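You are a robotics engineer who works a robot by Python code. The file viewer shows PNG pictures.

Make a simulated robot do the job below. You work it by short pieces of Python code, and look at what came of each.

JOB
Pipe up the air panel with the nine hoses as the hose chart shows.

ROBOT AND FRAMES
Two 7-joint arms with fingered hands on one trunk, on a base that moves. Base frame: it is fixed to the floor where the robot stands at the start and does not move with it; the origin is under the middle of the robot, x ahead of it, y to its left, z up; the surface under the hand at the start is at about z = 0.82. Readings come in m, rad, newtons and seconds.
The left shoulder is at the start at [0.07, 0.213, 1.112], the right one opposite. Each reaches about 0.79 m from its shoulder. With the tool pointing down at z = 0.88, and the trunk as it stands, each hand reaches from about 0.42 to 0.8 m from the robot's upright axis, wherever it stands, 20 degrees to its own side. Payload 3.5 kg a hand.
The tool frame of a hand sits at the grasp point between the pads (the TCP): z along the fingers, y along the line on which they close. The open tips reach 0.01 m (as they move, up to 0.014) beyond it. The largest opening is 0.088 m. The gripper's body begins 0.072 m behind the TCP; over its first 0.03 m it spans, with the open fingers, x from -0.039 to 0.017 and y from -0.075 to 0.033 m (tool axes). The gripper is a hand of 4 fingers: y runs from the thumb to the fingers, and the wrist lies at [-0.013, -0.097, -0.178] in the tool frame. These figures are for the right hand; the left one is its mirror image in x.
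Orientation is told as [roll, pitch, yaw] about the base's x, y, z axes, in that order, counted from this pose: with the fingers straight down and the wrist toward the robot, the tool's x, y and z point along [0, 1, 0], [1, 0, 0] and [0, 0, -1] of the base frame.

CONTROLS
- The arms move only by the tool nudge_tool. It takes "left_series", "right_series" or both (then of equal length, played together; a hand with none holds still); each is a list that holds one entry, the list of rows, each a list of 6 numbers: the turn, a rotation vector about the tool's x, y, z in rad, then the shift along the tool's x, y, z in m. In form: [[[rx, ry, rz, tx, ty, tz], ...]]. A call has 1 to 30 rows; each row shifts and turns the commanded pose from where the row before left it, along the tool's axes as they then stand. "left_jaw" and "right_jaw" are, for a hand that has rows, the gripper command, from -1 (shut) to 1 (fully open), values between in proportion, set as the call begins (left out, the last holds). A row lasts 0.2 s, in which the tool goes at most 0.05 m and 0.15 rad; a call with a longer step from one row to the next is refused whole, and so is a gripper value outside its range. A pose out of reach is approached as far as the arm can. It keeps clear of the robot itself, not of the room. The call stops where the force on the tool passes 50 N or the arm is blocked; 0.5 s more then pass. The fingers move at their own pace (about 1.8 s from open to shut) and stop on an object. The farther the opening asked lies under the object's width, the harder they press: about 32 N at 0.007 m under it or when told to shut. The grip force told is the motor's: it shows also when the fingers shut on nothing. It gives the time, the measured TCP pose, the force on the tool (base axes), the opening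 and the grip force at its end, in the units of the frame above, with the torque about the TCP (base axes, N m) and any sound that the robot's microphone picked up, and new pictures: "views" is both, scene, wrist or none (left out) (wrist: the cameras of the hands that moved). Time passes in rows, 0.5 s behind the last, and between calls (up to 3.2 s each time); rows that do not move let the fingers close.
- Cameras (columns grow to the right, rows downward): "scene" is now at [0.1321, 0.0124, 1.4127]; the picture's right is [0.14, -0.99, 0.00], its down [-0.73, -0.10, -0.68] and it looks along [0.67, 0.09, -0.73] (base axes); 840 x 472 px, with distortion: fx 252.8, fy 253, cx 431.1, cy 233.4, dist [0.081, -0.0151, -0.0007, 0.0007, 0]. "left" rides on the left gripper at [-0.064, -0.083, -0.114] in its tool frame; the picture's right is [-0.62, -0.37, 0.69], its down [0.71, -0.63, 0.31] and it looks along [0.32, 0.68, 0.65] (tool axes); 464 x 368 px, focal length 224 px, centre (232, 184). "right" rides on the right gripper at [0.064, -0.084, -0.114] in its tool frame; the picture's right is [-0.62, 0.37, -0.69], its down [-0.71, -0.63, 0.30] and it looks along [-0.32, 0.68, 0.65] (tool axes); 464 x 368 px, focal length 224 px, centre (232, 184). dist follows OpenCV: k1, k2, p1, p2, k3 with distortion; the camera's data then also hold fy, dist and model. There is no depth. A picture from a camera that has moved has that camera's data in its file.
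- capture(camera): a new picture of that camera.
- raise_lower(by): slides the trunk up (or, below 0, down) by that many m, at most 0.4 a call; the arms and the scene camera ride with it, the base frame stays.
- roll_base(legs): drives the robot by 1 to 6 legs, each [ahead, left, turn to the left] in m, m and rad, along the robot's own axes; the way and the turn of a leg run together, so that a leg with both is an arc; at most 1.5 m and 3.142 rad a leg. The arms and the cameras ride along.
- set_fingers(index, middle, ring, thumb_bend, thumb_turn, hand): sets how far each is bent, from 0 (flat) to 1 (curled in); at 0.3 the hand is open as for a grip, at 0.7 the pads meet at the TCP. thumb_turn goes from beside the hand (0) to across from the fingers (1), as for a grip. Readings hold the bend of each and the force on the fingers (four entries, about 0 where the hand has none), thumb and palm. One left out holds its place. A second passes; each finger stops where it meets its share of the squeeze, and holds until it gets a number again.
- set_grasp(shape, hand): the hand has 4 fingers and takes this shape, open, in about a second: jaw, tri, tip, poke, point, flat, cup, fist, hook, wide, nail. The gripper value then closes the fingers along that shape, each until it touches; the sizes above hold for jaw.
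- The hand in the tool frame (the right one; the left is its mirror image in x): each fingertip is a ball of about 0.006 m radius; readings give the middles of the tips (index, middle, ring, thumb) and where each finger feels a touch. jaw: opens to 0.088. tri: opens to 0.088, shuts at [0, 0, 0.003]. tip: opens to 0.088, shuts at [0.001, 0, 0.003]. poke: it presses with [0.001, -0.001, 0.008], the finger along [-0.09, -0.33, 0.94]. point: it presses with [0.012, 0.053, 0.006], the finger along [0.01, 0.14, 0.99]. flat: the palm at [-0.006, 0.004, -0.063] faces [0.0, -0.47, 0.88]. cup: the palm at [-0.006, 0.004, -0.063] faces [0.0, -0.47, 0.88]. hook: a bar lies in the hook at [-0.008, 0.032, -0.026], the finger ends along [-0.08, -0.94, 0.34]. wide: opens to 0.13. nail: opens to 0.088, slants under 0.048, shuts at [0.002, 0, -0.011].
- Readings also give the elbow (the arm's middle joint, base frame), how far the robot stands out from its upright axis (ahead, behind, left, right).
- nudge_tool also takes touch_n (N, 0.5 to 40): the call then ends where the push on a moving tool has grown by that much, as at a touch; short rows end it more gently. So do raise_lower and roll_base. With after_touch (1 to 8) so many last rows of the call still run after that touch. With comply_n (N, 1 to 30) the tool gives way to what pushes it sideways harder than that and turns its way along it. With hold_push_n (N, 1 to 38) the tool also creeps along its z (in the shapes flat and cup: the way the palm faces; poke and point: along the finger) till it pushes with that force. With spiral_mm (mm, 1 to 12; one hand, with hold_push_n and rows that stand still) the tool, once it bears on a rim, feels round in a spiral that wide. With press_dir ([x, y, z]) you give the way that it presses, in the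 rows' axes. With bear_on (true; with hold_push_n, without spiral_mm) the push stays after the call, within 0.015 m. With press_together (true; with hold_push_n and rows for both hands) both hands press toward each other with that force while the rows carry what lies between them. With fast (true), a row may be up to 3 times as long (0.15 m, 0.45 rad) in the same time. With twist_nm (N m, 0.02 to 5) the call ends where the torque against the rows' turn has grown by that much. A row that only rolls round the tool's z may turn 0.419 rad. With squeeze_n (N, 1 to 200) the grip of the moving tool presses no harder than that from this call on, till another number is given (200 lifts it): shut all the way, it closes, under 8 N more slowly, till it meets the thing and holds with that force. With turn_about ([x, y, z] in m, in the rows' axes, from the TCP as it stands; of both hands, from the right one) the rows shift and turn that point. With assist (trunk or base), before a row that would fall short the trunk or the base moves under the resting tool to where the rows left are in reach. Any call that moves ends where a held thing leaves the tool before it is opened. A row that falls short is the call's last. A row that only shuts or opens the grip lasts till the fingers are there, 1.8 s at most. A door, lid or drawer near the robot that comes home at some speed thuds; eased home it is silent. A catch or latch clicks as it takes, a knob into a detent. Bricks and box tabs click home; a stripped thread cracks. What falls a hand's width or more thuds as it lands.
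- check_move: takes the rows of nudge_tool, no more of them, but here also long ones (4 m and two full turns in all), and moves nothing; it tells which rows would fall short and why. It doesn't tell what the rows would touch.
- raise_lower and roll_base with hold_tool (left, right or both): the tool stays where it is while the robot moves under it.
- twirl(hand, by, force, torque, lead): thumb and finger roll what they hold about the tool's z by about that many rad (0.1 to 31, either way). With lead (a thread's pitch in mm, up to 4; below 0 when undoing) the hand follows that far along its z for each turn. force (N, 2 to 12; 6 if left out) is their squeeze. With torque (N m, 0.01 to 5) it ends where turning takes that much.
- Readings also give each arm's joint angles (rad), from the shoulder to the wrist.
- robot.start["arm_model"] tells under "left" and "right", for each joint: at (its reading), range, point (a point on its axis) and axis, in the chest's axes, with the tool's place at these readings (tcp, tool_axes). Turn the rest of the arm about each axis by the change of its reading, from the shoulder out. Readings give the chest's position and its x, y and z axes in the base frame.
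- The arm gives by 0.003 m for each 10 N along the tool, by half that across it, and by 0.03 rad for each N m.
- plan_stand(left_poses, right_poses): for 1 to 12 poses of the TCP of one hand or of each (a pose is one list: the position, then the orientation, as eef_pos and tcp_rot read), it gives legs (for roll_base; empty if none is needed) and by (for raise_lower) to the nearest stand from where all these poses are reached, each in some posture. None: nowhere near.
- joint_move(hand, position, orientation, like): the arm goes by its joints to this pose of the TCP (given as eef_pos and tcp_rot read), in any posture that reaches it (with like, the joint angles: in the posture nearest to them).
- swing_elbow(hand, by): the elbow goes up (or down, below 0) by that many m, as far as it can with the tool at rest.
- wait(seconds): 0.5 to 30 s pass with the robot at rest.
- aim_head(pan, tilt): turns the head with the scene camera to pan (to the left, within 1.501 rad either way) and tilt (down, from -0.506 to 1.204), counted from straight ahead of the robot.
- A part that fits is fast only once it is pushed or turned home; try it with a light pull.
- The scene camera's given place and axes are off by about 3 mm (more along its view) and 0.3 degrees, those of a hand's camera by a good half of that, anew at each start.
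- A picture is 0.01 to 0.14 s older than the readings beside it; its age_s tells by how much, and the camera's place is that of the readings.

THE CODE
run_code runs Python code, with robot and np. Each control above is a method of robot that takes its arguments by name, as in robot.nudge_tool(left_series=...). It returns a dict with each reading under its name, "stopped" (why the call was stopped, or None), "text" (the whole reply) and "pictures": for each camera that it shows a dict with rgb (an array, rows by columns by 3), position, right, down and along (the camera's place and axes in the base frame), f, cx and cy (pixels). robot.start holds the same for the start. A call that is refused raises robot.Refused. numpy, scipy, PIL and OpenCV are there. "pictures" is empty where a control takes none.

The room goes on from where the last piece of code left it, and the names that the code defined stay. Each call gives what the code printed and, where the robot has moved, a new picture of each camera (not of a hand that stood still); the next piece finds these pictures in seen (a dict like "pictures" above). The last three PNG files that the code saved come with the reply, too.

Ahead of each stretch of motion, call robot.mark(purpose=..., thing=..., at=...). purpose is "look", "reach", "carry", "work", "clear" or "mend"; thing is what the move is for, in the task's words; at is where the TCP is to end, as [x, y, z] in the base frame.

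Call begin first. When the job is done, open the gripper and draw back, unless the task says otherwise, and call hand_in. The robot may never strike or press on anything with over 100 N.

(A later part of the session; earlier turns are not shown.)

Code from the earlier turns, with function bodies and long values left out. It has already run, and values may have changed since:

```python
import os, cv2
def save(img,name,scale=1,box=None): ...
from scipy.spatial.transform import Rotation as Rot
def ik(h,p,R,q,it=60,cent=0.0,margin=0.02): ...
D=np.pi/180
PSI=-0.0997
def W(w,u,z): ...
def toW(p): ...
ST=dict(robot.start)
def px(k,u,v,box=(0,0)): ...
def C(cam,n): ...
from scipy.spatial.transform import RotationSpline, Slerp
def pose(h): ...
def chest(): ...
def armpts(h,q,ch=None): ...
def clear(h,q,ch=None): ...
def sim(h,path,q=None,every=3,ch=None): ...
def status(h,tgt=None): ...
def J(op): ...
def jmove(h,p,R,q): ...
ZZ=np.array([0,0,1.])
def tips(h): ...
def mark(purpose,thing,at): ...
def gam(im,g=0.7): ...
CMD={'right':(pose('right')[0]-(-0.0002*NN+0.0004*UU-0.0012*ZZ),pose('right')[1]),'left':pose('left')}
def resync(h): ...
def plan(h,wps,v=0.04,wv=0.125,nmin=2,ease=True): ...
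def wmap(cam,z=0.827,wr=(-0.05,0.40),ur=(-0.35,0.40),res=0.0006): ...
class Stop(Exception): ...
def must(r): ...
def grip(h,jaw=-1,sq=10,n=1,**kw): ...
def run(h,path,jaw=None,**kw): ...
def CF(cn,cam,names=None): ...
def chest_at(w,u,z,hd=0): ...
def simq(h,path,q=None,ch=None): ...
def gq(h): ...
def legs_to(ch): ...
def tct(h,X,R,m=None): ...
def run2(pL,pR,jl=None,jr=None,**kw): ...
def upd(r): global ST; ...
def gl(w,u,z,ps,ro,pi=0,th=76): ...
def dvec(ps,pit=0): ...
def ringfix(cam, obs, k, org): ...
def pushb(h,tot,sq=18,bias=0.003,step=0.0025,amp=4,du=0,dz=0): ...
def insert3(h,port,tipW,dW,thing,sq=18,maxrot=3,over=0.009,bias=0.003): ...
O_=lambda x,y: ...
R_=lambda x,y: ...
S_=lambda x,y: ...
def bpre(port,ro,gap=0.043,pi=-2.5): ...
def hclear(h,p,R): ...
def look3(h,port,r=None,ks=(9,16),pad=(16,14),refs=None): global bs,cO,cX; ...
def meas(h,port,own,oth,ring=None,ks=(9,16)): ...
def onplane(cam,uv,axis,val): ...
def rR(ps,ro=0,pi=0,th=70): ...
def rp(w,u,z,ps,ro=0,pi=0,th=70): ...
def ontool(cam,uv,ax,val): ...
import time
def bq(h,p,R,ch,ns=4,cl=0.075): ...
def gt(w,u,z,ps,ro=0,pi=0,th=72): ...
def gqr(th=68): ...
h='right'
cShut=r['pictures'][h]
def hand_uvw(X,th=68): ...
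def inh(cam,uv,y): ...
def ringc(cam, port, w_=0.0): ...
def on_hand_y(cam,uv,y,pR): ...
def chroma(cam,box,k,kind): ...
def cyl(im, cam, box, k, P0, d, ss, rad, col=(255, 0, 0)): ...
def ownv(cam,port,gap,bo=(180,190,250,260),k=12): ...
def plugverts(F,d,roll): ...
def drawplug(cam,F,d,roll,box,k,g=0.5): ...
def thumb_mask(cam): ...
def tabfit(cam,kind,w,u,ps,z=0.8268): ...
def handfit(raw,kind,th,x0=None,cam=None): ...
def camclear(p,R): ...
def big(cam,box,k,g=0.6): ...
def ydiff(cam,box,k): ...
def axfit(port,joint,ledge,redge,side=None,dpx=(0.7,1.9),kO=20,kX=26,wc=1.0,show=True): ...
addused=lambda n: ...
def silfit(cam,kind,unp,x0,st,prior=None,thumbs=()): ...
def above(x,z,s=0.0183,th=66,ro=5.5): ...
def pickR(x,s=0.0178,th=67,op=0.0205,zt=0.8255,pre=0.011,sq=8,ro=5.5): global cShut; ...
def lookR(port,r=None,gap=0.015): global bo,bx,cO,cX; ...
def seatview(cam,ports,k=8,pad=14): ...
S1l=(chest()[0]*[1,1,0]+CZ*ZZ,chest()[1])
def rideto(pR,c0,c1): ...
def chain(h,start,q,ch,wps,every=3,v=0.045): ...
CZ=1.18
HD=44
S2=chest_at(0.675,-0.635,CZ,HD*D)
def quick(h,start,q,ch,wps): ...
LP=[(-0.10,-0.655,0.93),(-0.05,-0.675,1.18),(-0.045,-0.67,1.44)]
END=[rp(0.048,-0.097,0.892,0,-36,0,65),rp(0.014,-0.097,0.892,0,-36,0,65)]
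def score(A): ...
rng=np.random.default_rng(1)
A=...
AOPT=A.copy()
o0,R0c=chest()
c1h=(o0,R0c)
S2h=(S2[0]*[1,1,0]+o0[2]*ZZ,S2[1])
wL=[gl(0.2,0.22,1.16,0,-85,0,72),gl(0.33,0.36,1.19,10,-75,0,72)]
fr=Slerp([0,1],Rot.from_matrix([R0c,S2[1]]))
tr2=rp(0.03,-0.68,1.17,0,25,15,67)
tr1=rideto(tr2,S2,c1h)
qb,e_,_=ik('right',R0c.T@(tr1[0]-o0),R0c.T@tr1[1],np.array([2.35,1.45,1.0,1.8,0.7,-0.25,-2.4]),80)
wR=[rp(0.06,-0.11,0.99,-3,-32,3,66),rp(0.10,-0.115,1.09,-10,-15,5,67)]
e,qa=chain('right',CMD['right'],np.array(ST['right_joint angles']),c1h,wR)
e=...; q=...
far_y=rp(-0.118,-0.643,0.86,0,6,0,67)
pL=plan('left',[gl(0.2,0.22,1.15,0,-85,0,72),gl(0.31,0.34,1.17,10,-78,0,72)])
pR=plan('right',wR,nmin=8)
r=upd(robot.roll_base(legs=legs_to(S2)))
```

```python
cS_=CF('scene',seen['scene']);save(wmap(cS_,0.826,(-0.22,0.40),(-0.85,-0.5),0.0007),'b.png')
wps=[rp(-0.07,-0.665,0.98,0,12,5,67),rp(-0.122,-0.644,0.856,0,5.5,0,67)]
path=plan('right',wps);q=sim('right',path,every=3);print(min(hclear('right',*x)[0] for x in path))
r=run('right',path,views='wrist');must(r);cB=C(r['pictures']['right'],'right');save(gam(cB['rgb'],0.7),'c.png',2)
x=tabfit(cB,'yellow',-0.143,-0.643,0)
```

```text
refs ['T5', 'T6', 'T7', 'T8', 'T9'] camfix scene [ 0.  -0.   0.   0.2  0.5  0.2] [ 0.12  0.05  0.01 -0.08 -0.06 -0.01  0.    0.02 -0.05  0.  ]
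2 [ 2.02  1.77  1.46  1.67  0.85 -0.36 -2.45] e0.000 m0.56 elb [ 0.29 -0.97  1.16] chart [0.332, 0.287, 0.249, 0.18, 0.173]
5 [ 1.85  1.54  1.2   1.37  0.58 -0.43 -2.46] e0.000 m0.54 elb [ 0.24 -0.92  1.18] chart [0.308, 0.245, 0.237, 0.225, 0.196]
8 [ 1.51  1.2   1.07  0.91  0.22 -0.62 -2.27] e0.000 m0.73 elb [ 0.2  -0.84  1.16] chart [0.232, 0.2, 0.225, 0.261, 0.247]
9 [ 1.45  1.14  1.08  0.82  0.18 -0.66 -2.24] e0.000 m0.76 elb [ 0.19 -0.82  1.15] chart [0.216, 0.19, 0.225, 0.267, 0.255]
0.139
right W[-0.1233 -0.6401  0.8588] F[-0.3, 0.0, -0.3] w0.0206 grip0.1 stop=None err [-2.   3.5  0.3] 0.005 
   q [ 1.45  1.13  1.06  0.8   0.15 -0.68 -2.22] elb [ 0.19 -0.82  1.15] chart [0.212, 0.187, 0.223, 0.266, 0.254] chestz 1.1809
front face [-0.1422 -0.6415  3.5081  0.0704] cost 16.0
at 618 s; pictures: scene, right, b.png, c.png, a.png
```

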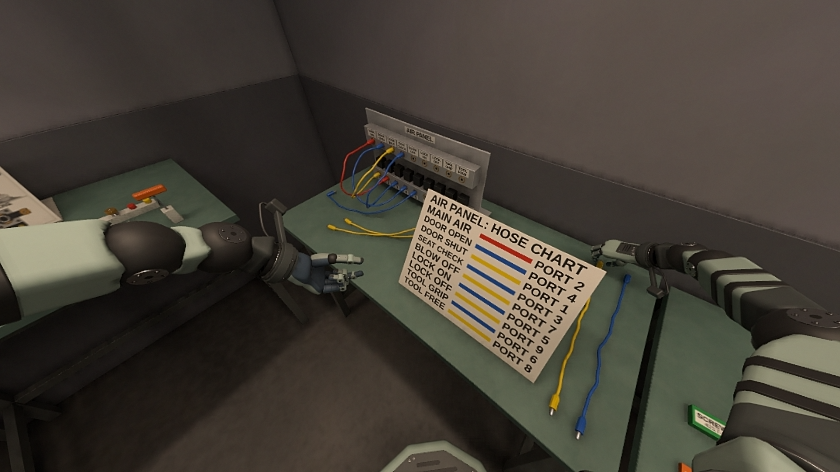

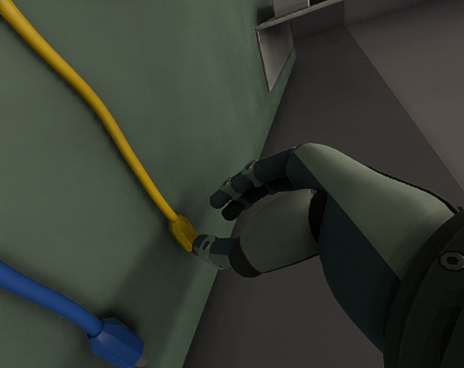

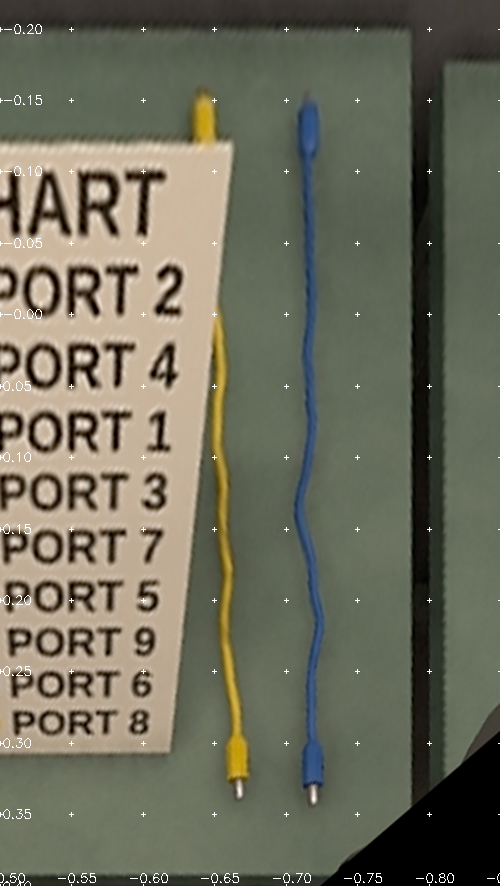

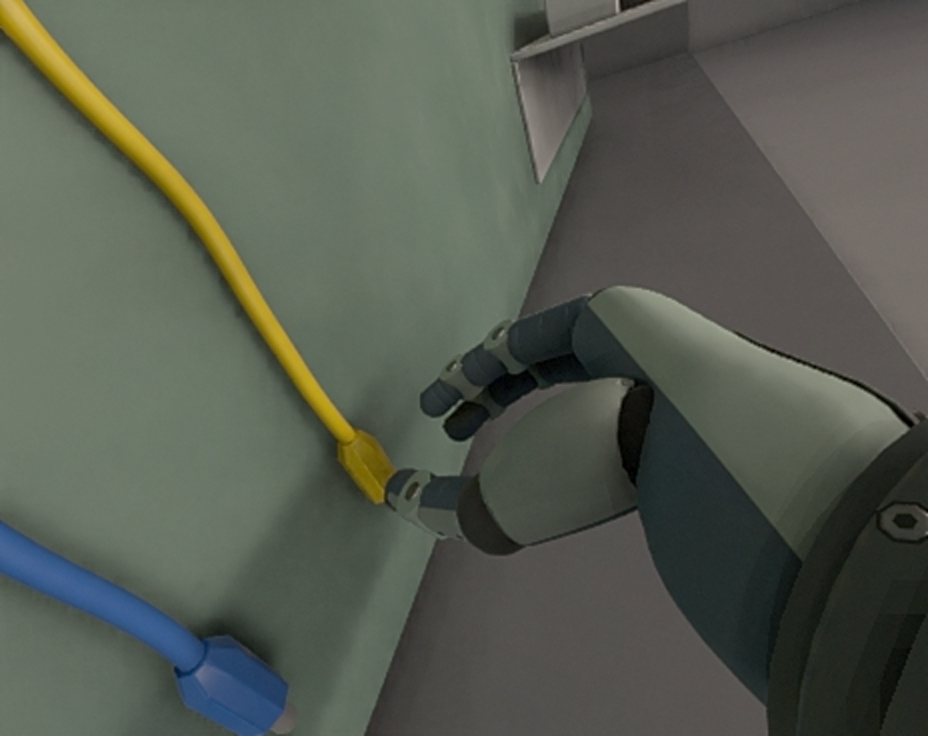

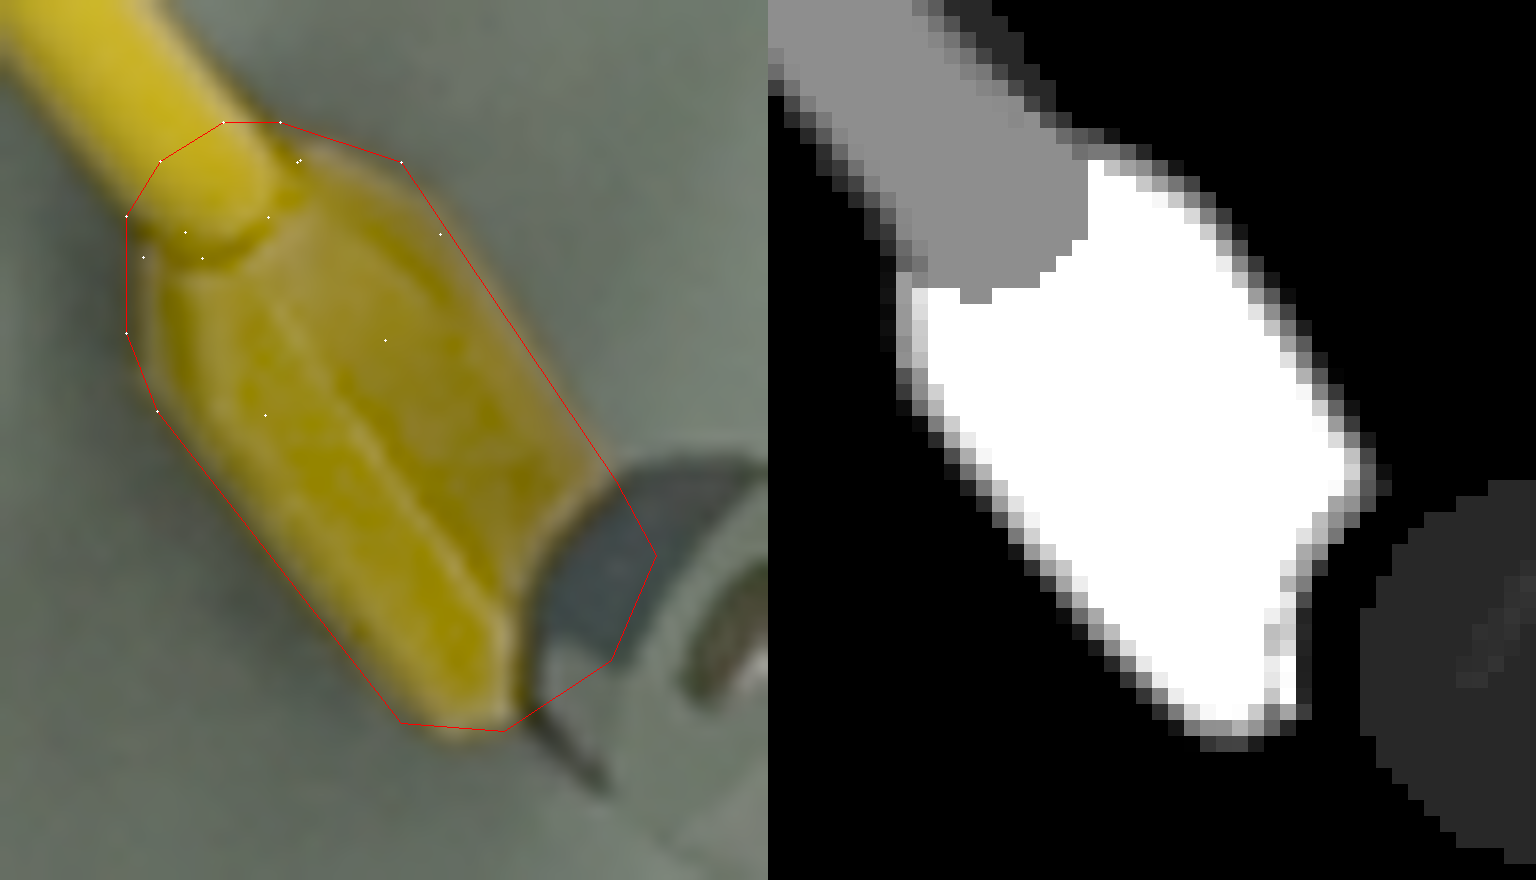

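```python
def pickR(x,s=0.018,th=67,op=0.0205,zt=0.8255,pre=0.011,sq=8,ro=7.5):
    h='right';X=W(x[0],x[1],zt+0.0012)-s*dvec(x[2])+0.0008*dvec(x[2]+90);R=rR(x[2],ro,0,th);pg=tct(h,X,R);want=pg.copy()
    if CMD[h][0][2]>pg[2]+pre+0.002:
        off=0.5*(CMD[h][0]-pose(h)[0]);off[2]=0;must(run(h,plan(h,[(pg+off+pre*ZZ,R)],v=0.01,nmin=3,ease=False),jaw=J(op)))
    t=toW(tips(h))[[0,1,3]];print('   above',np.round(t,4).tolist(),ST[h+'_width'],'off',np.round(toW(pose(h)[0])-toW(want),4))
    if ST[h+'_width']>op+0.006: raise Stop('still wide')
    off=0.5*(CMD[h][0]-pose(h)[0]);off[2]=0;pg=pg+off
    r=run(h,plan(h,[(pg,R)],v=0.003,ease=False),touch_n=3.5,jaw=J(0.017));zz=toW(tips(h))[[0,1,3]];print('   down',np.round(zz,4).tolist(),ST['right_finger forces'],ST[h+'_width'],'off',np.round(toW(pose(h)[0])-toW(want),4))
    if zz[:,2].min()>0.8305: raise Stop('not down')
    r=grip(h,sq=sq,n=3,views='wrist');gqr(th);global cShut;cShut=r['pictures'][h];print(np.round(toW(tips(h))[[0,1,3]],4).tolist())
    save(cv2.resize(gam(cShut['rgb'][190:245,185:240],0.5),None,fx=14,fy=14,interpolation=cv2.INTER_CUBIC),'a.png');return r
xB=tabfit(cB,'blue',-0.142,-0.716,0)
r=pickR([-0.1428,-0.6414,3.5])
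```

```text
front face [ -0.1392  -0.7147  -0.3417 -14.7132] cost 10.1
right W[-0.1228 -0.6432  0.8392] F[0.3, 0.2, -0.1] w0.0202 grip0.0 stop=None err [ 1.3 -1.7 -1. ] 0.003 
   q [ 1.29  1.07  1.14  0.63  0.02 -0.81 -2.19] elb [ 0.19 -0.8   1.12] chart [0.193, 0.18, 0.237, 0.284, 0.273] chestz 1.1809
   above [[-0.1166, -0.6257, 0.8357], [-0.1314, -0.6273, 0.842], [-0.1247, -0.6593, 0.8342]] 0.0202 off [ 0.0013 -0.0017  0.01  ]
right W[-0.1233 -0.6437  0.8328] F[-0.1, 0.0, 2.6] w0.0153 grip0.0 stop=stopped in row 4 (right hand): the force on the tool changed by as much as was asked; the commanded pose now lies on the row's line, as far along as the tool got err [ 1.3 -2.9  3.6] 0.007 
   q [ 1.25  1.05  1.15  0.59 -0.   -0.82 -2.18] elb [ 0.2  -0.8   1.12] chart [0.187, 0.176, 0.237, 0.285, 0.276] chestz 1.1809
   down [[-0.1175, -0.6294, 0.8285], [-0.1314, -0.6292, 0.834], [-0.1252, -0.6585, 0.8273]] [0.1, 0.0, 0.0, 0.0, 2.1, 0.0] 0.0153 off [ 0.0008 -0.0023  0.0036]
right W[-0.1227 -0.643   0.8328] F[-0.5, -1.2, 1.4] w0.0072 grip5.5 stop=None 
   q [ 1.26  1.05  1.15  0.6  -0.   -0.82 -2.18] elb [ 0.2  -0.8   1.12] chart [0.189, 0.177, 0.237, 0.285, 0.275] chestz 1.1809
   tips [0.0075, 0.0095, 0.0044] [-0.0013, -0.0123, 0.0028] ff [3.0, 2.5, 0.0, 0.1, 5.6, 0.0] touch [[0.0061, 0.006, 0.0045], [-0.0073, 0.0064, 0.0038], None, [0.0, -0.0082, 0.0045]] t 622.0
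   contact-tip (out,fwd) I,M,T [(-0.5, 1.3), (0.8, 1.1), (2.1, -0.5)] ff [3.0, 2.5, 0.0, 0.1, 5.6, 0.0] w 0.0072 grip 5.5
   tips (fwd,y,up) [[-5.9, 9.5, -4.6], [6.4, 10.1, 2.6], [1.6, -12.3, 0.3]] contacts [[-4.6, 6.0, -4.1], [7.5, 6.4, 1.8], [1.1, -8.2, -1.7]]
[[-0.1169, -0.633, 0.8271], [-0.1292, -0.6326, 0.8343], [-0.1257, -0.6547, 0.8291]]
at 622 s; pictures: scene, right, a.png
```

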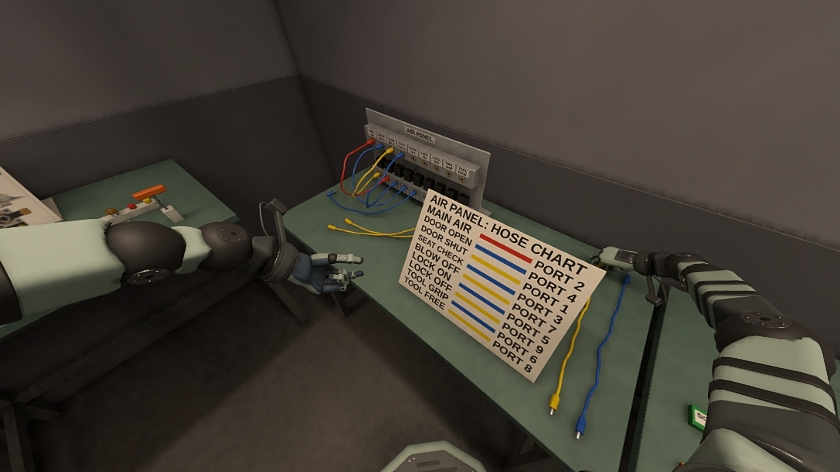

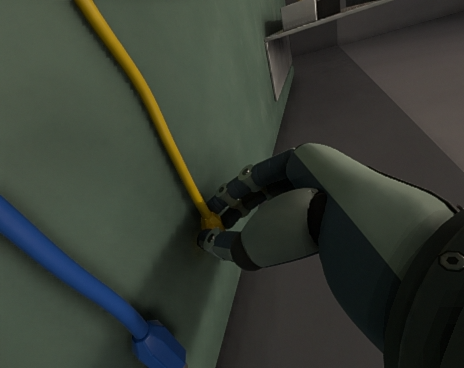

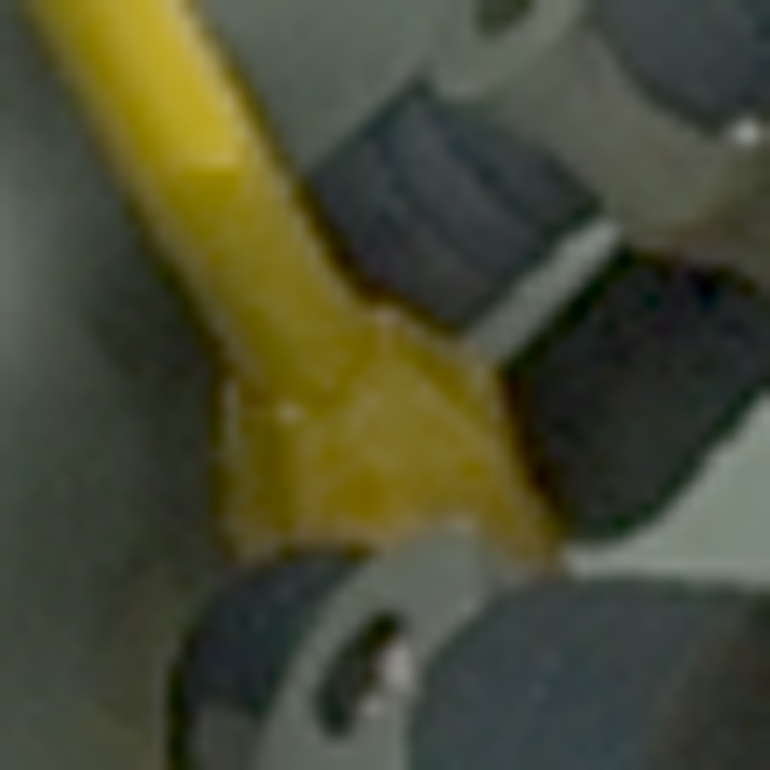

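```python
print('joint',hand_uvw(inh(cShut,px(14,300,352,(185,190)),-0.0012),67))
p0,R0_=CMD[h];mark('carry','yellow hose for port 7',rp(0.048,-0.097,0.892,0,-36,0,65)[0])
r=run(h,[(p0+dz*ZZ,R0_) for dz in (0.002,0.005,0.009,0.009,0.009)],jaw=-1,squeeze_n=9,views='wrist');gqr(67);c1=r['pictures'][h]
save(np.hstack([cv2.resize(gam(c_['rgb'][190:245,185:240],0.5),None,fx=12,fy=12,interpolation=cv2.INTER_CUBIC) for c_ in (cShut,c1)]),'a.png')
```

```text
joint [-12.8373  -1.2     -3.0497]
right W[-0.1233 -0.6449  0.8417] F[0.7, 0.3, 0.7] w0.0081 grip6.4 stop=None err [-0.  -1.2 -0.1] 0.004 
   q [ 1.3   1.07  1.12  0.63  0.01 -0.81 -2.18] elb [ 0.19 -0.81  1.12] chart [0.194, 0.181, 0.237, 0.284, 0.273] chestz 1.1809
   contact-tip (out,fwd) I,M,T [(-0.4, 1.0), (1.8, -0.6), (2.1, -1.2)] ff [3.2, 2.4, 0.1, 0.0, 4.8, 0.0] w 0.0081 grip 6.4
   tips (fwd,y,up) [[-5.9, 9.5, -4.6], [6.8, 9.6, 2.9], [0.2, -10.9, 0.8]] contacts [[-4.9, 5.6, -4.1], [6.2, 4.5, 1.1], [-1.0, -6.8, -1.3]]
at 623 s; pictures: scene, right, a.png
```

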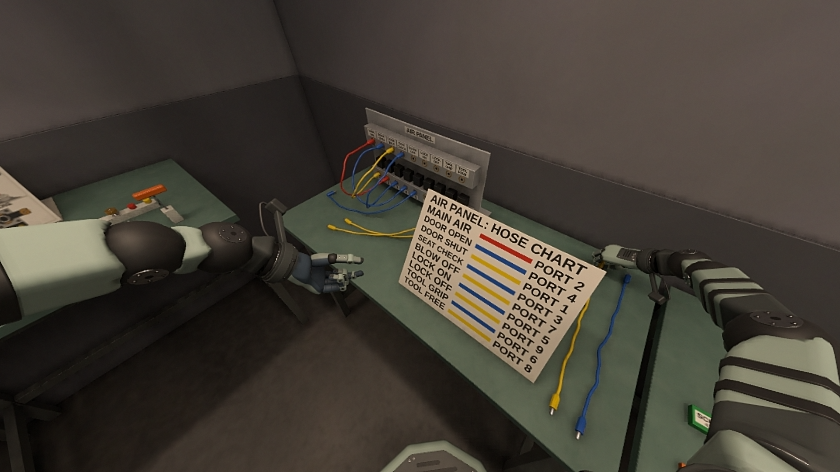

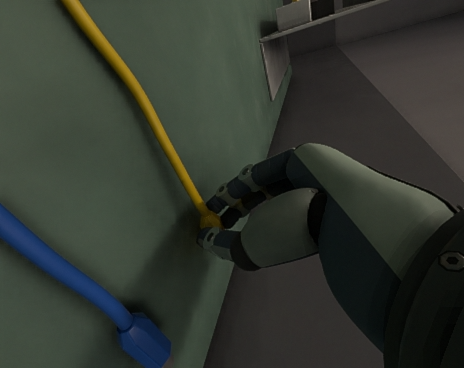

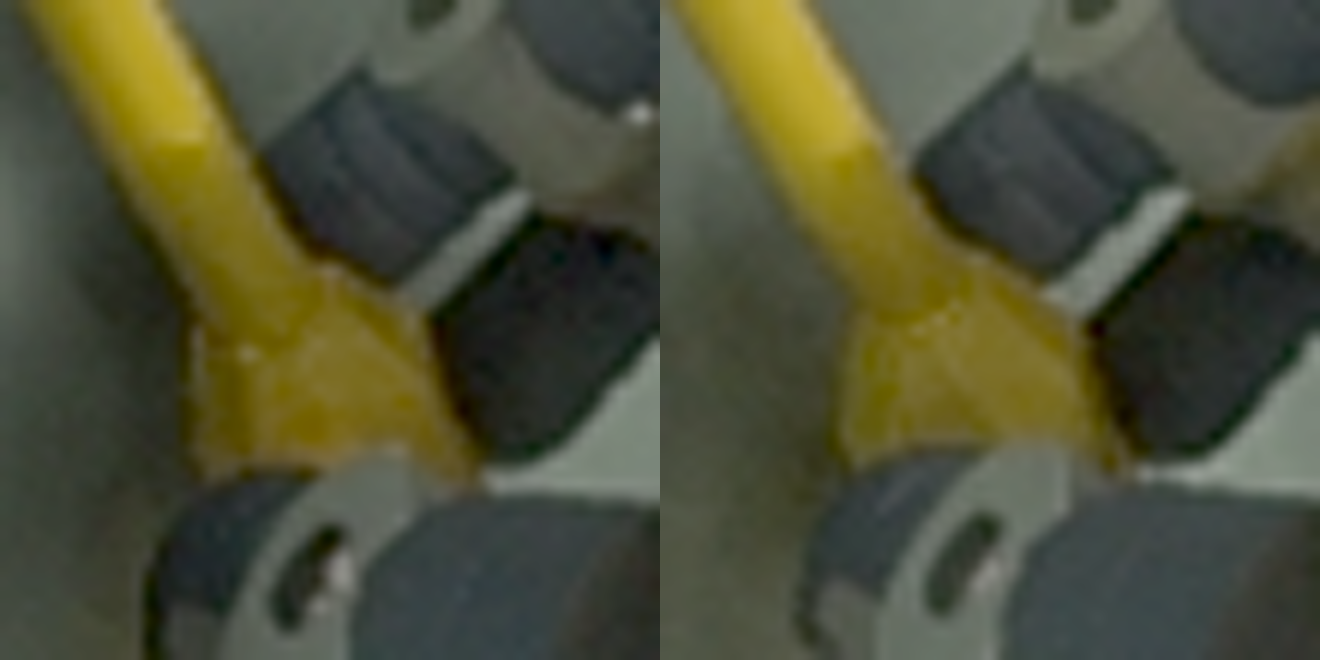

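```python
LW=[rp(*P,*a,67) for P,a in zip(LP,AOPT[:3])]
path=plan(h,LW[:2],v=0.035);print(len(path),simq(h,path))
r=run(h,path,views='both');must(r);gqr(67);c2_=r['pictures'][h]
save(np.hstack([cv2.resize(gam(c_['rgb'][190:245,185:240],0.5),None,fx=12,fy=12,interpolation=cv2.INTER_CUBIC) for c_ in (c1,c2_)]),'a.png')
```

```text
12 (array([ 2.3136,  1.7898,  1.4082,  1.6825,  0.8247, -0.2505, -2.5814]), 0.41, 0.194, 0.0)
right W[-0.0481 -0.6749  1.1814] F[-0.7, 0.1, -0.6] w0.0089 grip6.4 stop=None err [ 0.1  0.4 -0.4] 0.008 
   q [ 2.27  1.79  1.44  1.69  0.81 -0.26 -2.57] elb [ 0.29 -0.96  1.16] chart [0.33, 0.315, 0.28, 0.228, 0.196] chestz 1.1809
   contact-tip (out,fwd) I,M,T [(1.1, 2.6), (1.1, 1.1), (1.1, 0.2)] ff [2.4, 2.7, 0.0, 0.0, 4.8, 0.1] w 0.0089 grip 6.4
   tips (fwd,y,up) [[-6.9, 8.8, -3.5], [6.8, 9.6, 2.9], [0.2, -10.9, 0.8]] contacts [[-4.3, 5.6, -4.5], [8.0, 5.3, 1.7], [0.4, -7.2, -0.3]]
at 626 s; pictures: scene, right, a.png
```

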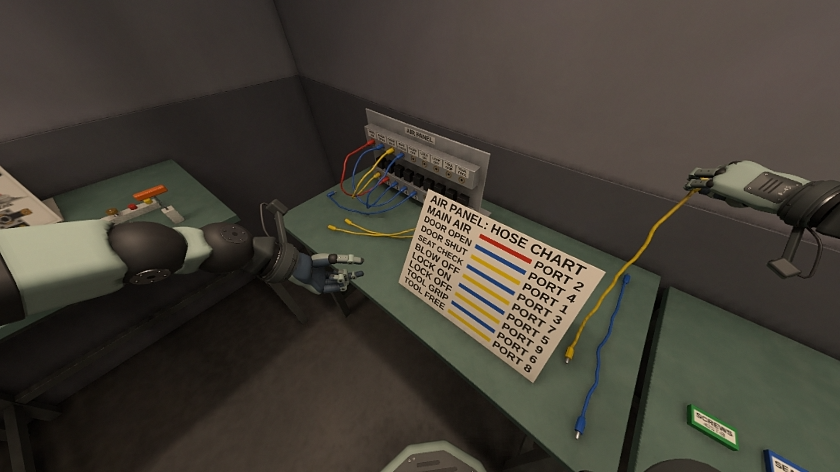

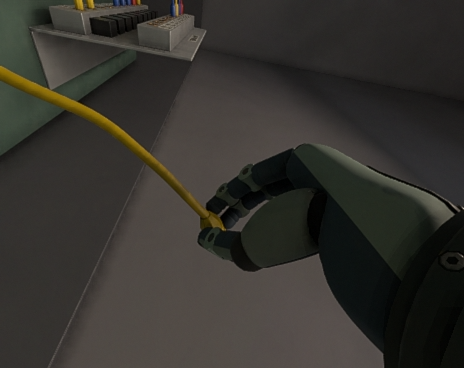

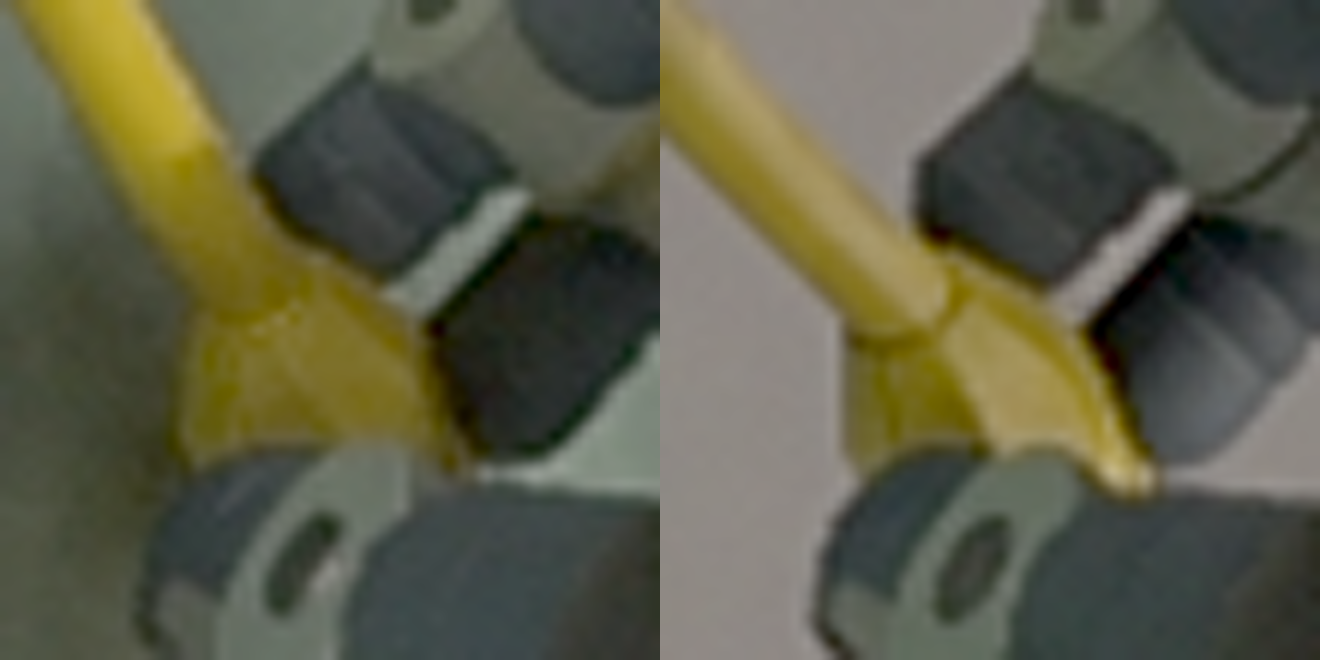

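```python
for a in [(-13,50,41),(-13,50,60),(-13,60,65),(-25,60,65),(0,45,65),(-13,70,70)]:
    path=plan(h,[rp(-0.02,-0.675,1.30,-10,a[1]*0.8,a[2]*0.8,67),rp(-0.04,-0.67,1.45,*a,67)],v=0.03);print(a,len(path),simq(h,path))
```

```text
(-13, 50, 41) 11 (array([ 2.4969,  1.4141,  1.7191,  1.2403,  0.9207, -0.4033, -2.6125]), 0.39, 0.286, 0.0)
(-13, 50, 60) 11 (array([ 2.4594,  1.4855,  1.6702,  1.3134,  0.7566, -0.5035, -2.8729]), 0.13, 0.284, 0.0)
(-13, 60, 65) 11 (array([ 2.4645,  1.486 ,  1.5386,  1.2085,  0.5485, -0.7819, -2.8752]), 0.13, 0.284, 0.0)
(-25, 60, 65) 11 (array([ 2.4635,  1.5654,  1.5753,  1.4446,  0.5454, -0.4467, -2.8664]), 0.14, 0.284, 0.0)
(0, 45, 65) 11 (array([ 2.7262,  1.3984,  1.3105,  1.0991,  0.7473, -0.8158, -2.982 ]), 0.02, 0.283, 0.006)
(-13, 70, 70) 12 (array([ 2.4717,  1.4341,  1.3255,  1.0493,  0.1362, -1.0864, -2.6845]), 0.23, 0.283, 0.0)
at 626 s; pictures: none, as the robot has not moved
```

```python
S2=chest();q_now=np.array(ST['right_joint angles']);S3=(chest_at(0.795,-0.11,S2[0][2],0)[0],S2[1])
LP2=[(-0.02,-0.675,1.30),(-0.035,-0.67,1.45)];DP=[(0.2,-0.06,1.42),(0.31,0.10,1.29),(0.27,0.02,1.17),(0.18,-0.06,1.02),(0.09,-0.09,0.92)]
A=np.array([[-20,30,45],[-35,35,62],[-20,35,60],[20,12,50],[20,6,25],[15,-3,10],[0,-34,3]],float)
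def score(A):
    e,q,m1,r1=quick('right',CMD['right'],q_now,S2,[rp(*P,*a,67) for P,a in zip(LP2,A[:2])]);e=rideto(e,S2,S3)
    e,q,m2,r2=quick('right',e,q,S3,[rp(*P,*a,67) for P,a in zip(DP,A[2:])]+END)
    return min(m1,.35)+min(m2,.35)-0.07*(r1+r2)-0.012*np.maximum(0,[66,60,55]-A[1:4,2]).sum()-2*max(0,0.1-min(clear('right',q,S3)[:3])),m1,m2
best=score(A);print(best);t0=time.time()
while time.time()-t0<50:
    B=A.copy();i=rng.integers(6);j=min(6,i+rng.integers(1,4));B[i:j]+=rng.normal(0,6,3);s=score(B)
    if s[0]>best[0]: best,A=s,B
print(best,np.round(A));AOPT2=A.copy()
e,q=chain('right',CMD['right'],q_now,S2,[rp(*P,*a,67) for P,a in zip(LP2,A[:2])],every=4);e=rideto(e,S2,S3);print('ride to',toW(e[0]))
e,q=chain('right',e,q,S3,[rp(*P,*a,67) for P,a in zip(DP,A[2:])]+END)
```

```text
(np.float64(0.13689159639537668), np.float64(0.26268447915026893), np.float64(0.18676294699828136))
(np.float64(0.3699638490702166), np.float64(0.35147148969319875), np.float64(0.32341433428915417)) [[-45.  33.  54.]
 [-49.  31.  66.]
 [ -9.  49.  65.]
 [ 38.  25.  55.]
 [ 39.  -6.  24.]
 [ 29. -14.  12.]
 [  0. -34.   3.]]
  rows 11 hand clear 0.159
3 [ 2.3   1.84  1.51  2.09  0.79  0.36 -2.48] e0.000 m0.42 elb [ 0.3  -0.97  1.14] chart [0.333, 0.292, 0.243, 0.218, 0.159]
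7 [ 2.36  1.51  1.65  2.03  1.05  0.8  -2.44] e0.000 m0.41 elb [ 0.25 -0.92  1.21] chart [0.317, 0.318, 0.288, 0.285, 0.217]
10 [ 2.45  1.29  1.7   1.75  1.11  0.79 -2.64] e0.000 m0.36 elb [ 0.24 -0.89  1.27] chart [0.31, 0.333, 0.361, 0.361, 0.298]
ride to [ 0.0878 -0.1476  1.4503]
  rows 32 hand clear 0.062
2 [ 2.46  1.45  1.76  1.86  1.    0.44 -2.67] e0.000 m0.33 elb [ 0.37 -0.4   1.23] chart [0.26, 0.26, 0.373, 0.357, 0.286]
5 [ 2.43  1.59  1.76  1.94  0.79  0.06 -2.64] e0.000 m0.36 elb [ 0.38 -0.42  1.2 ] chart [0.255, 0.255, 0.353, 0.345, 0.273]
8 [ 2.36  1.62  1.67  2.01  0.54 -0.21 -2.56] e0.000 m0.44 elb [ 0.38 -0.42  1.19] chart [0.252, 0.252, 0.325, 0.328, 0.261]
11 [ 2.25  1.51  1.55  2.16  0.37 -0.16 -2.49] e0.000 m0.36 elb [ 0.37 -0.4   1.21] chart [0.245, 0.245, 0.302, 0.31, 0.268]
14 [ 2.2   1.43  1.48  2.18  0.45 -0.21 -2.46] e0.000 m0.34 elb [ 0.35 -0.38  1.22] chart [0.24, 0.24, 0.288, 0.294, 0.259]
17 [ 2.31  1.4   1.5   2.18  0.9  -0.24 -2.34] e0.000 m0.34 elb [ 0.35 -0.38  1.23] chart [0.248, 0.248, 0.299, 0.285, 0.239]
20 [ 2.28  1.44  1.42  2.14  1.13 -0.2  -2.38] e0.000 m0.33 elb [ 0.36 -0.38  1.22] chart [0.243, 0.243, 0.247, 0.205, 0.188]
23 [ 2.11  1.49  1.27  1.95  1.09 -0.09 -2.57] e0.000 m0.38 elb [ 0.36 -0.39  1.2 ] chart [0.233, 0.195, 0.144, 0.108, 0.098]
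26 [ 1.99  1.26  1.16  1.73  1.12  0.1  -2.36] e0.000 m0.35 elb [ 0.33 -0.33  1.22] chart [0.218, 0.159, 0.12, 0.1, 0.079]
29 [ 1.79  0.94  1.06  1.18  1.06  0.02 -2.36] e0.000 m0.41 elb [ 0.3  -0.24  1.21] chart [0.193, 0.12, 0.123, 0.124, 0.083]
31 [ 1.68  0.75  1.    0.7   1.   -0.22 -2.54] e0.000 m0.46 elb [ 0.3  -0.18  1.19] chart [0.183, 0.121, 0.141, 0.143, 0.105]
at 626 s; pictures: none, as the robot has not moved
```

```python
path=plan(h,[rp(*P,*a,67) for P,a in zip(LP2,AOPT2[:2])],v=0.026,wv=0.11);print(len(path))
r=run(h,path,views='both');must(r);gqr(67);c3=r['pictures'][h];cS_=CF('scene',r['pictures']['scene'])
save(np.hstack([cv2.resize(gam(c_['rgb'][190:245,185:240],0.5),None,fx=12,fy=12,interpolation=cv2.INTER_CUBIC) for c_ in (c2_,c3)]),'a.png');save(cS_['rgb'],'b.png',2)
```

```text
14
right W[-0.0318 -0.6672  1.4512] F[0.6, -0.1, 0.2] w0.0093 grip6.5 stop=None err [1.  1.4 0.9] 0.004 
   q [ 2.45  1.29  1.71  1.75  1.12  0.79 -2.63] elb [ 0.23 -0.88  1.26] chart [0.31, 0.333, 0.361, 0.361, 0.298] chestz 1.179
   contact-tip (out,fwd) I,M,T [(1.1, 0.0), (0.7, -0.7), (1.8, 0.2)] ff [2.5, 2.1, 0.1, 0.0, 4.2, 0.0] w 0.0093 grip 6.5
   tips (fwd,y,up) [[-5.2, 8.9, -2.6], [8.0, 9.4, 2.2], [0.7, -10.6, 0.5]] contacts [[-5.2, 6.2, -3.7], [7.3, 5.2, 1.5], [0.9, -5.4, -1.3]]
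  refs ['T5', 'T6', 'T7', 'T8', 'T9'] camfix scene [ 0.  -0.1  0.   0.2  0.3  0.1] [ 0.07  0.01  0.1   0.04 -0.04  0.   -0.02 -0.07 -0.09 -0.01]
at 629 s; pictures: scene, right, a.png, b.png
```

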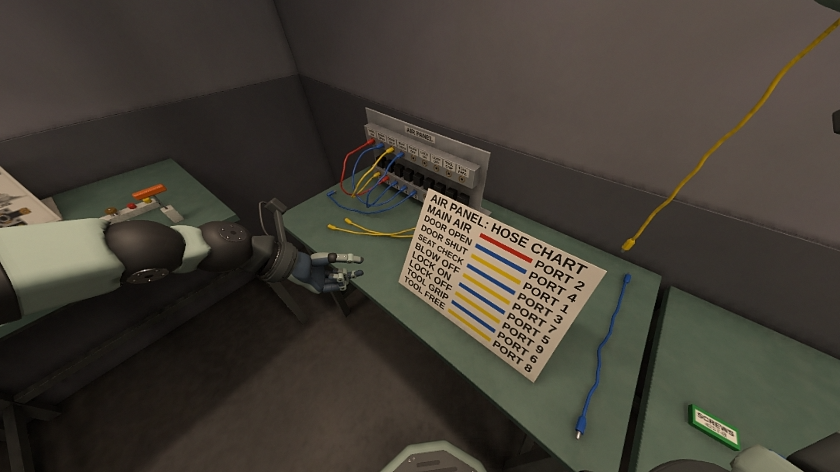

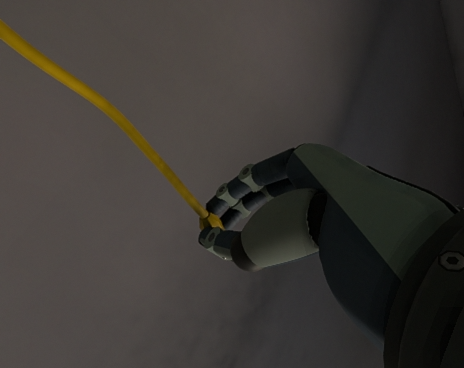

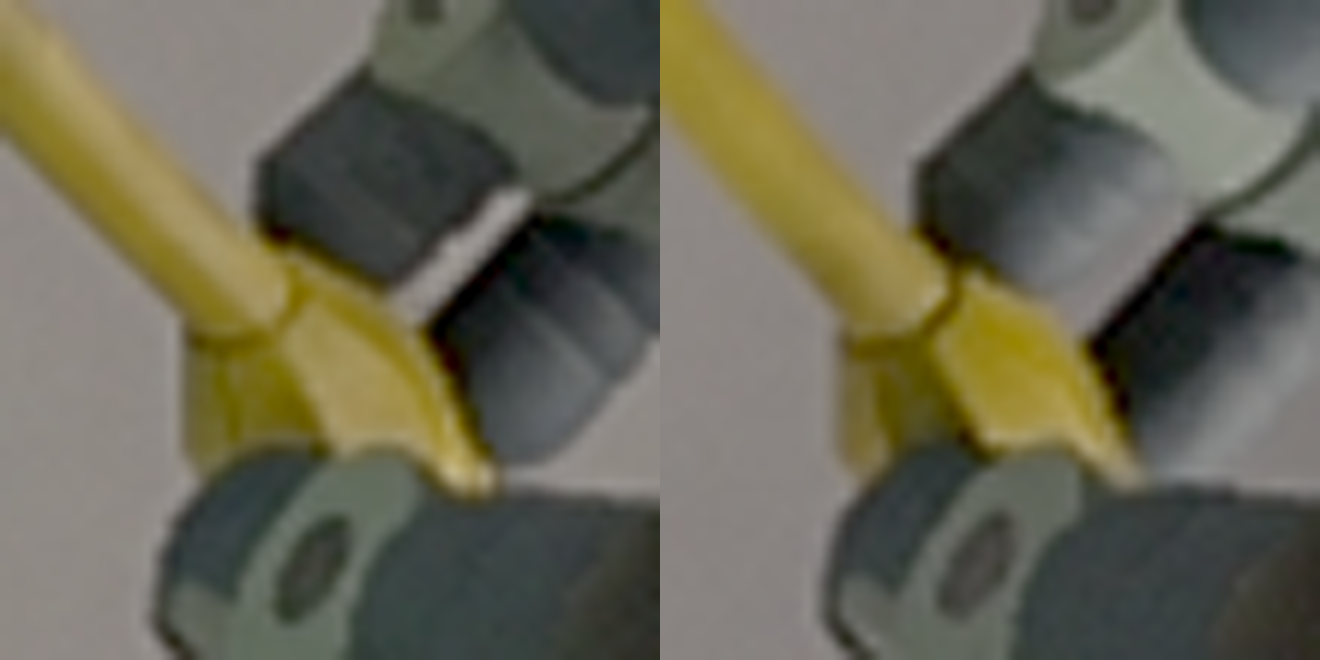

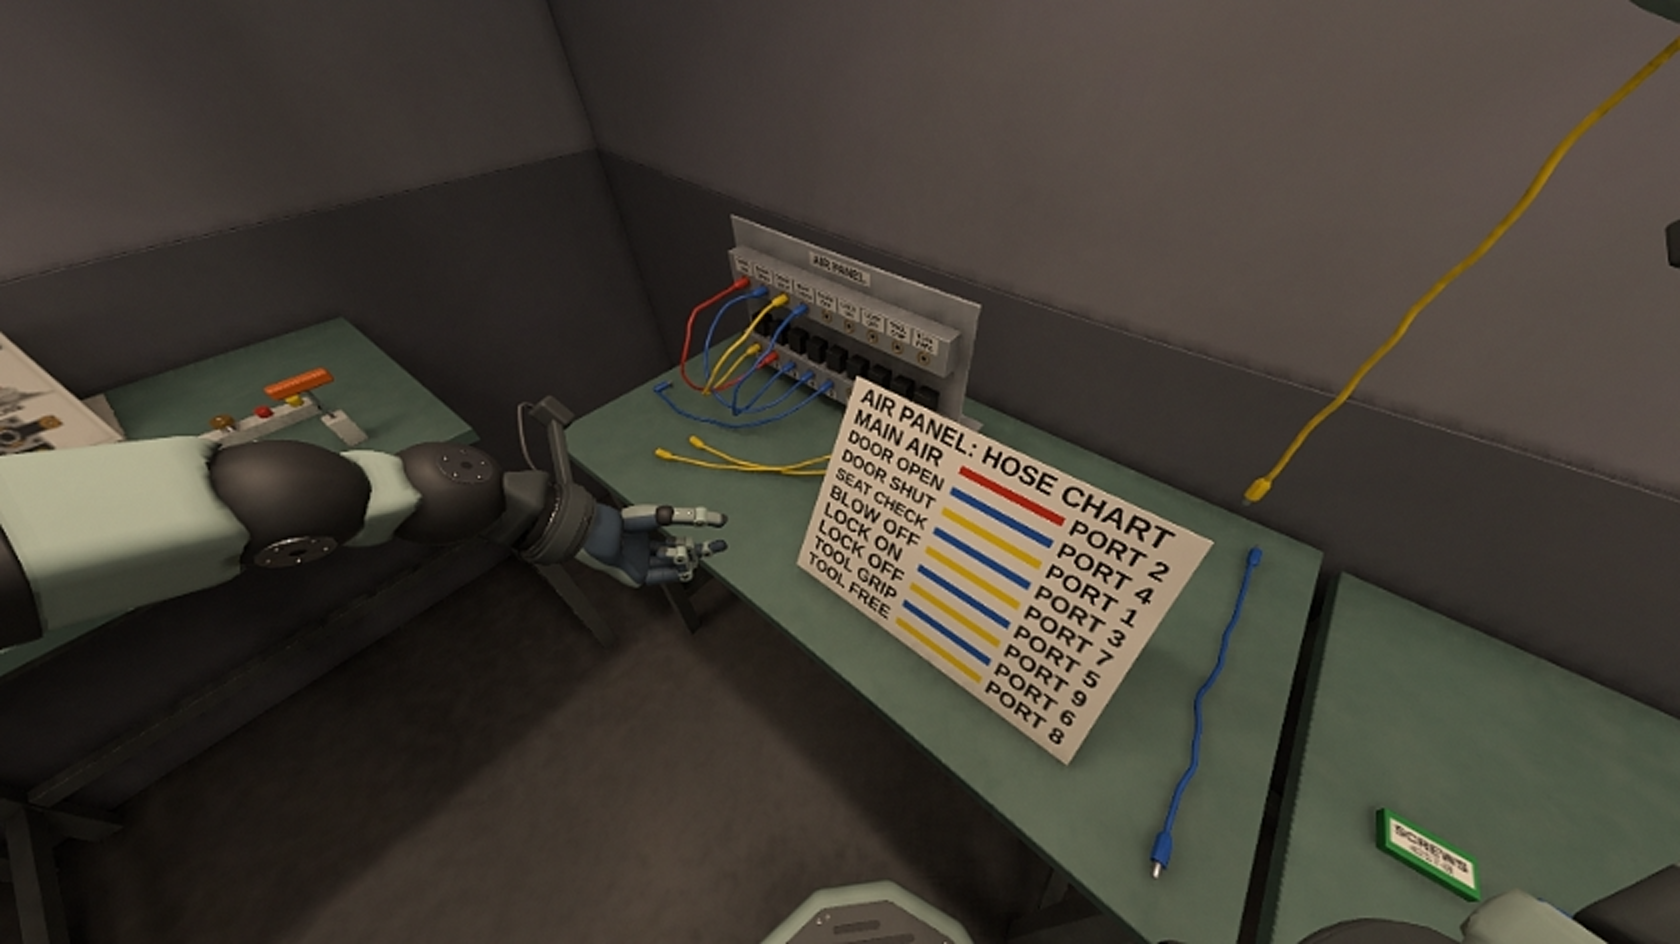

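```python
for z in (0.98,0.99,1.0): print(onplane(cS_,px(2,1246,504),2,z))
c_=robot.capture(camera='scene')['pictures']['scene'];save(np.hstack([big(x_,(590,200,670,280),8,0.8) for x_ in (cS_,c_)]),'a.png')
print(legs_to(S3),toW(S3[0]))
```

```text
[-0.0412 -0.6513  0.98  ]
[-0.0289 -0.6492  0.99  ]
[-0.0165 -0.6471  1.    ]
[[0.279051364019333, 0.4561424131282907, 1.0999411751187703e-06]] [ 0.795  -0.11    1.1809]
at 630 s; pictures: a.png
```

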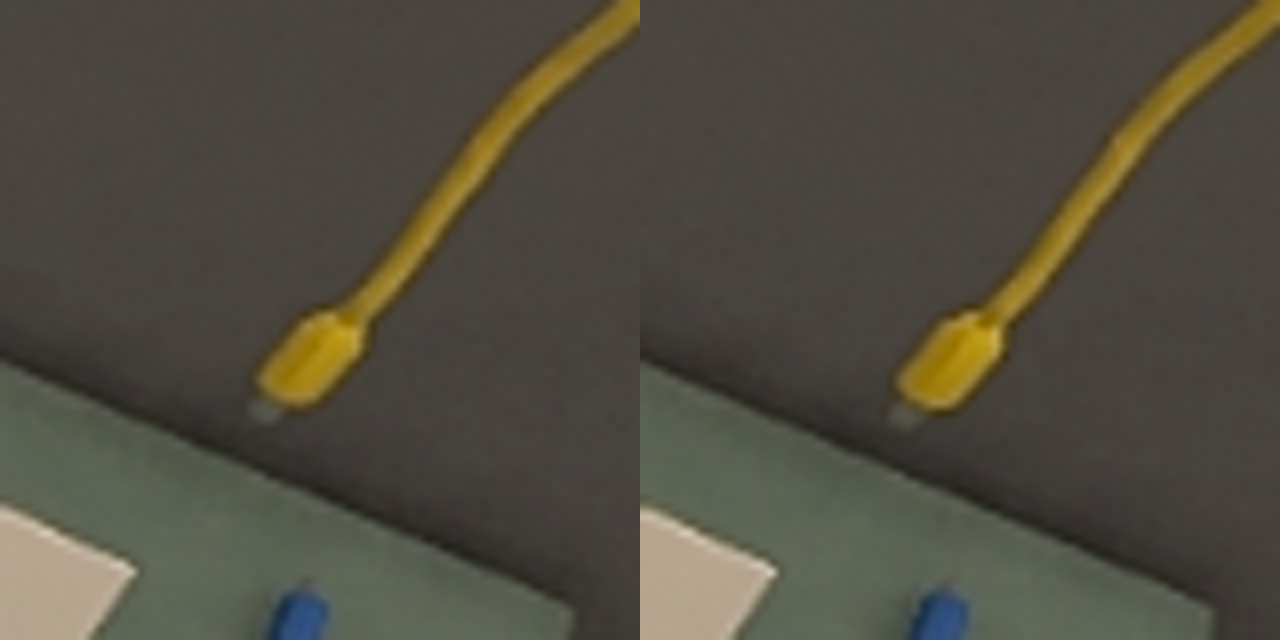

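```python
print('side chart foot',onplane(cS_,px(2,122,438),2,0.82),onplane(cS_,px(2,103,395),2,0.82),'side table corner',onplane(cS_,px(2,478,432),2,0.82))
pts=armpts('left',np.array(ST['left_joint angles']),S3);print(np.round(toW(pts[2][[3,4,5,6]]),2),np.round(toW(pts[3]),2))
if toW(pts[2][[3,4,5,6]])[:,1].max()>0.52: raise Stop('check')
r=upd(robot.roll_base(legs=legs_to(S3)));print(r['stopped'])
for h_ in ('left','right'): resync(h_);status(h_)
print(toW(chest()[0]),(ST['robot x, y, heading'][2]-PSI)/D);gqr(67)
```

```text
side chart foot [0.8395 0.9054 0.82  ] [0.8368 1.0909 0.82  ] side table corner [0.4628 0.469  0.82  ]
[[0.95 0.32 1.36]
 [0.75 0.34 1.26]
 [0.69 0.35 1.21]
 [0.66 0.33 1.17]] [0.6  0.37 1.19]
None
left W[0.5615 0.2786 1.0779] F[-0.8, 0.0, -0.8] w0.0285 grip0.1 stop=None 
   q [ 2.65  0.79  0.38  2.16  0.16 -0.49  1.56] elb [0.96 0.33 1.36] chart [0.75, 0.814, 0.767, 0.59, 0.727] chestz 1.1783
right W[ 0.0916 -0.1359  1.4501] F[-0.5, -0.2, -0.7] w0.0083 grip6.2 stop=None 
   q [ 2.45  1.29  1.71  1.76  1.12  0.79 -2.63] elb [ 0.36 -0.36  1.27] chart [0.27, 0.27, 0.378, 0.363, 0.291] chestz 1.1783
[ 0.7972 -0.1055  1.1783] 45.475777953654465
   contact-tip (out,fwd) I,M,T [(0.8, 0.2), (0.7, 0.2), (2.5, -0.1)] ff [1.9, 2.3, 0.0, 0.0, 4.1, 0.1] w 0.0083 grip 6.2
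   tips (fwd,y,up) [[-5.2, 8.9, -2.6], [7.8, 9.1, 1.6], [1.0, -11.3, 1.2]] contacts [[-5.0, 4.8, -3.4], [8.0, 5.4, 0.9], [0.9, -6.3, -1.4]]
at 634 s; pictures: scene, right, left
```

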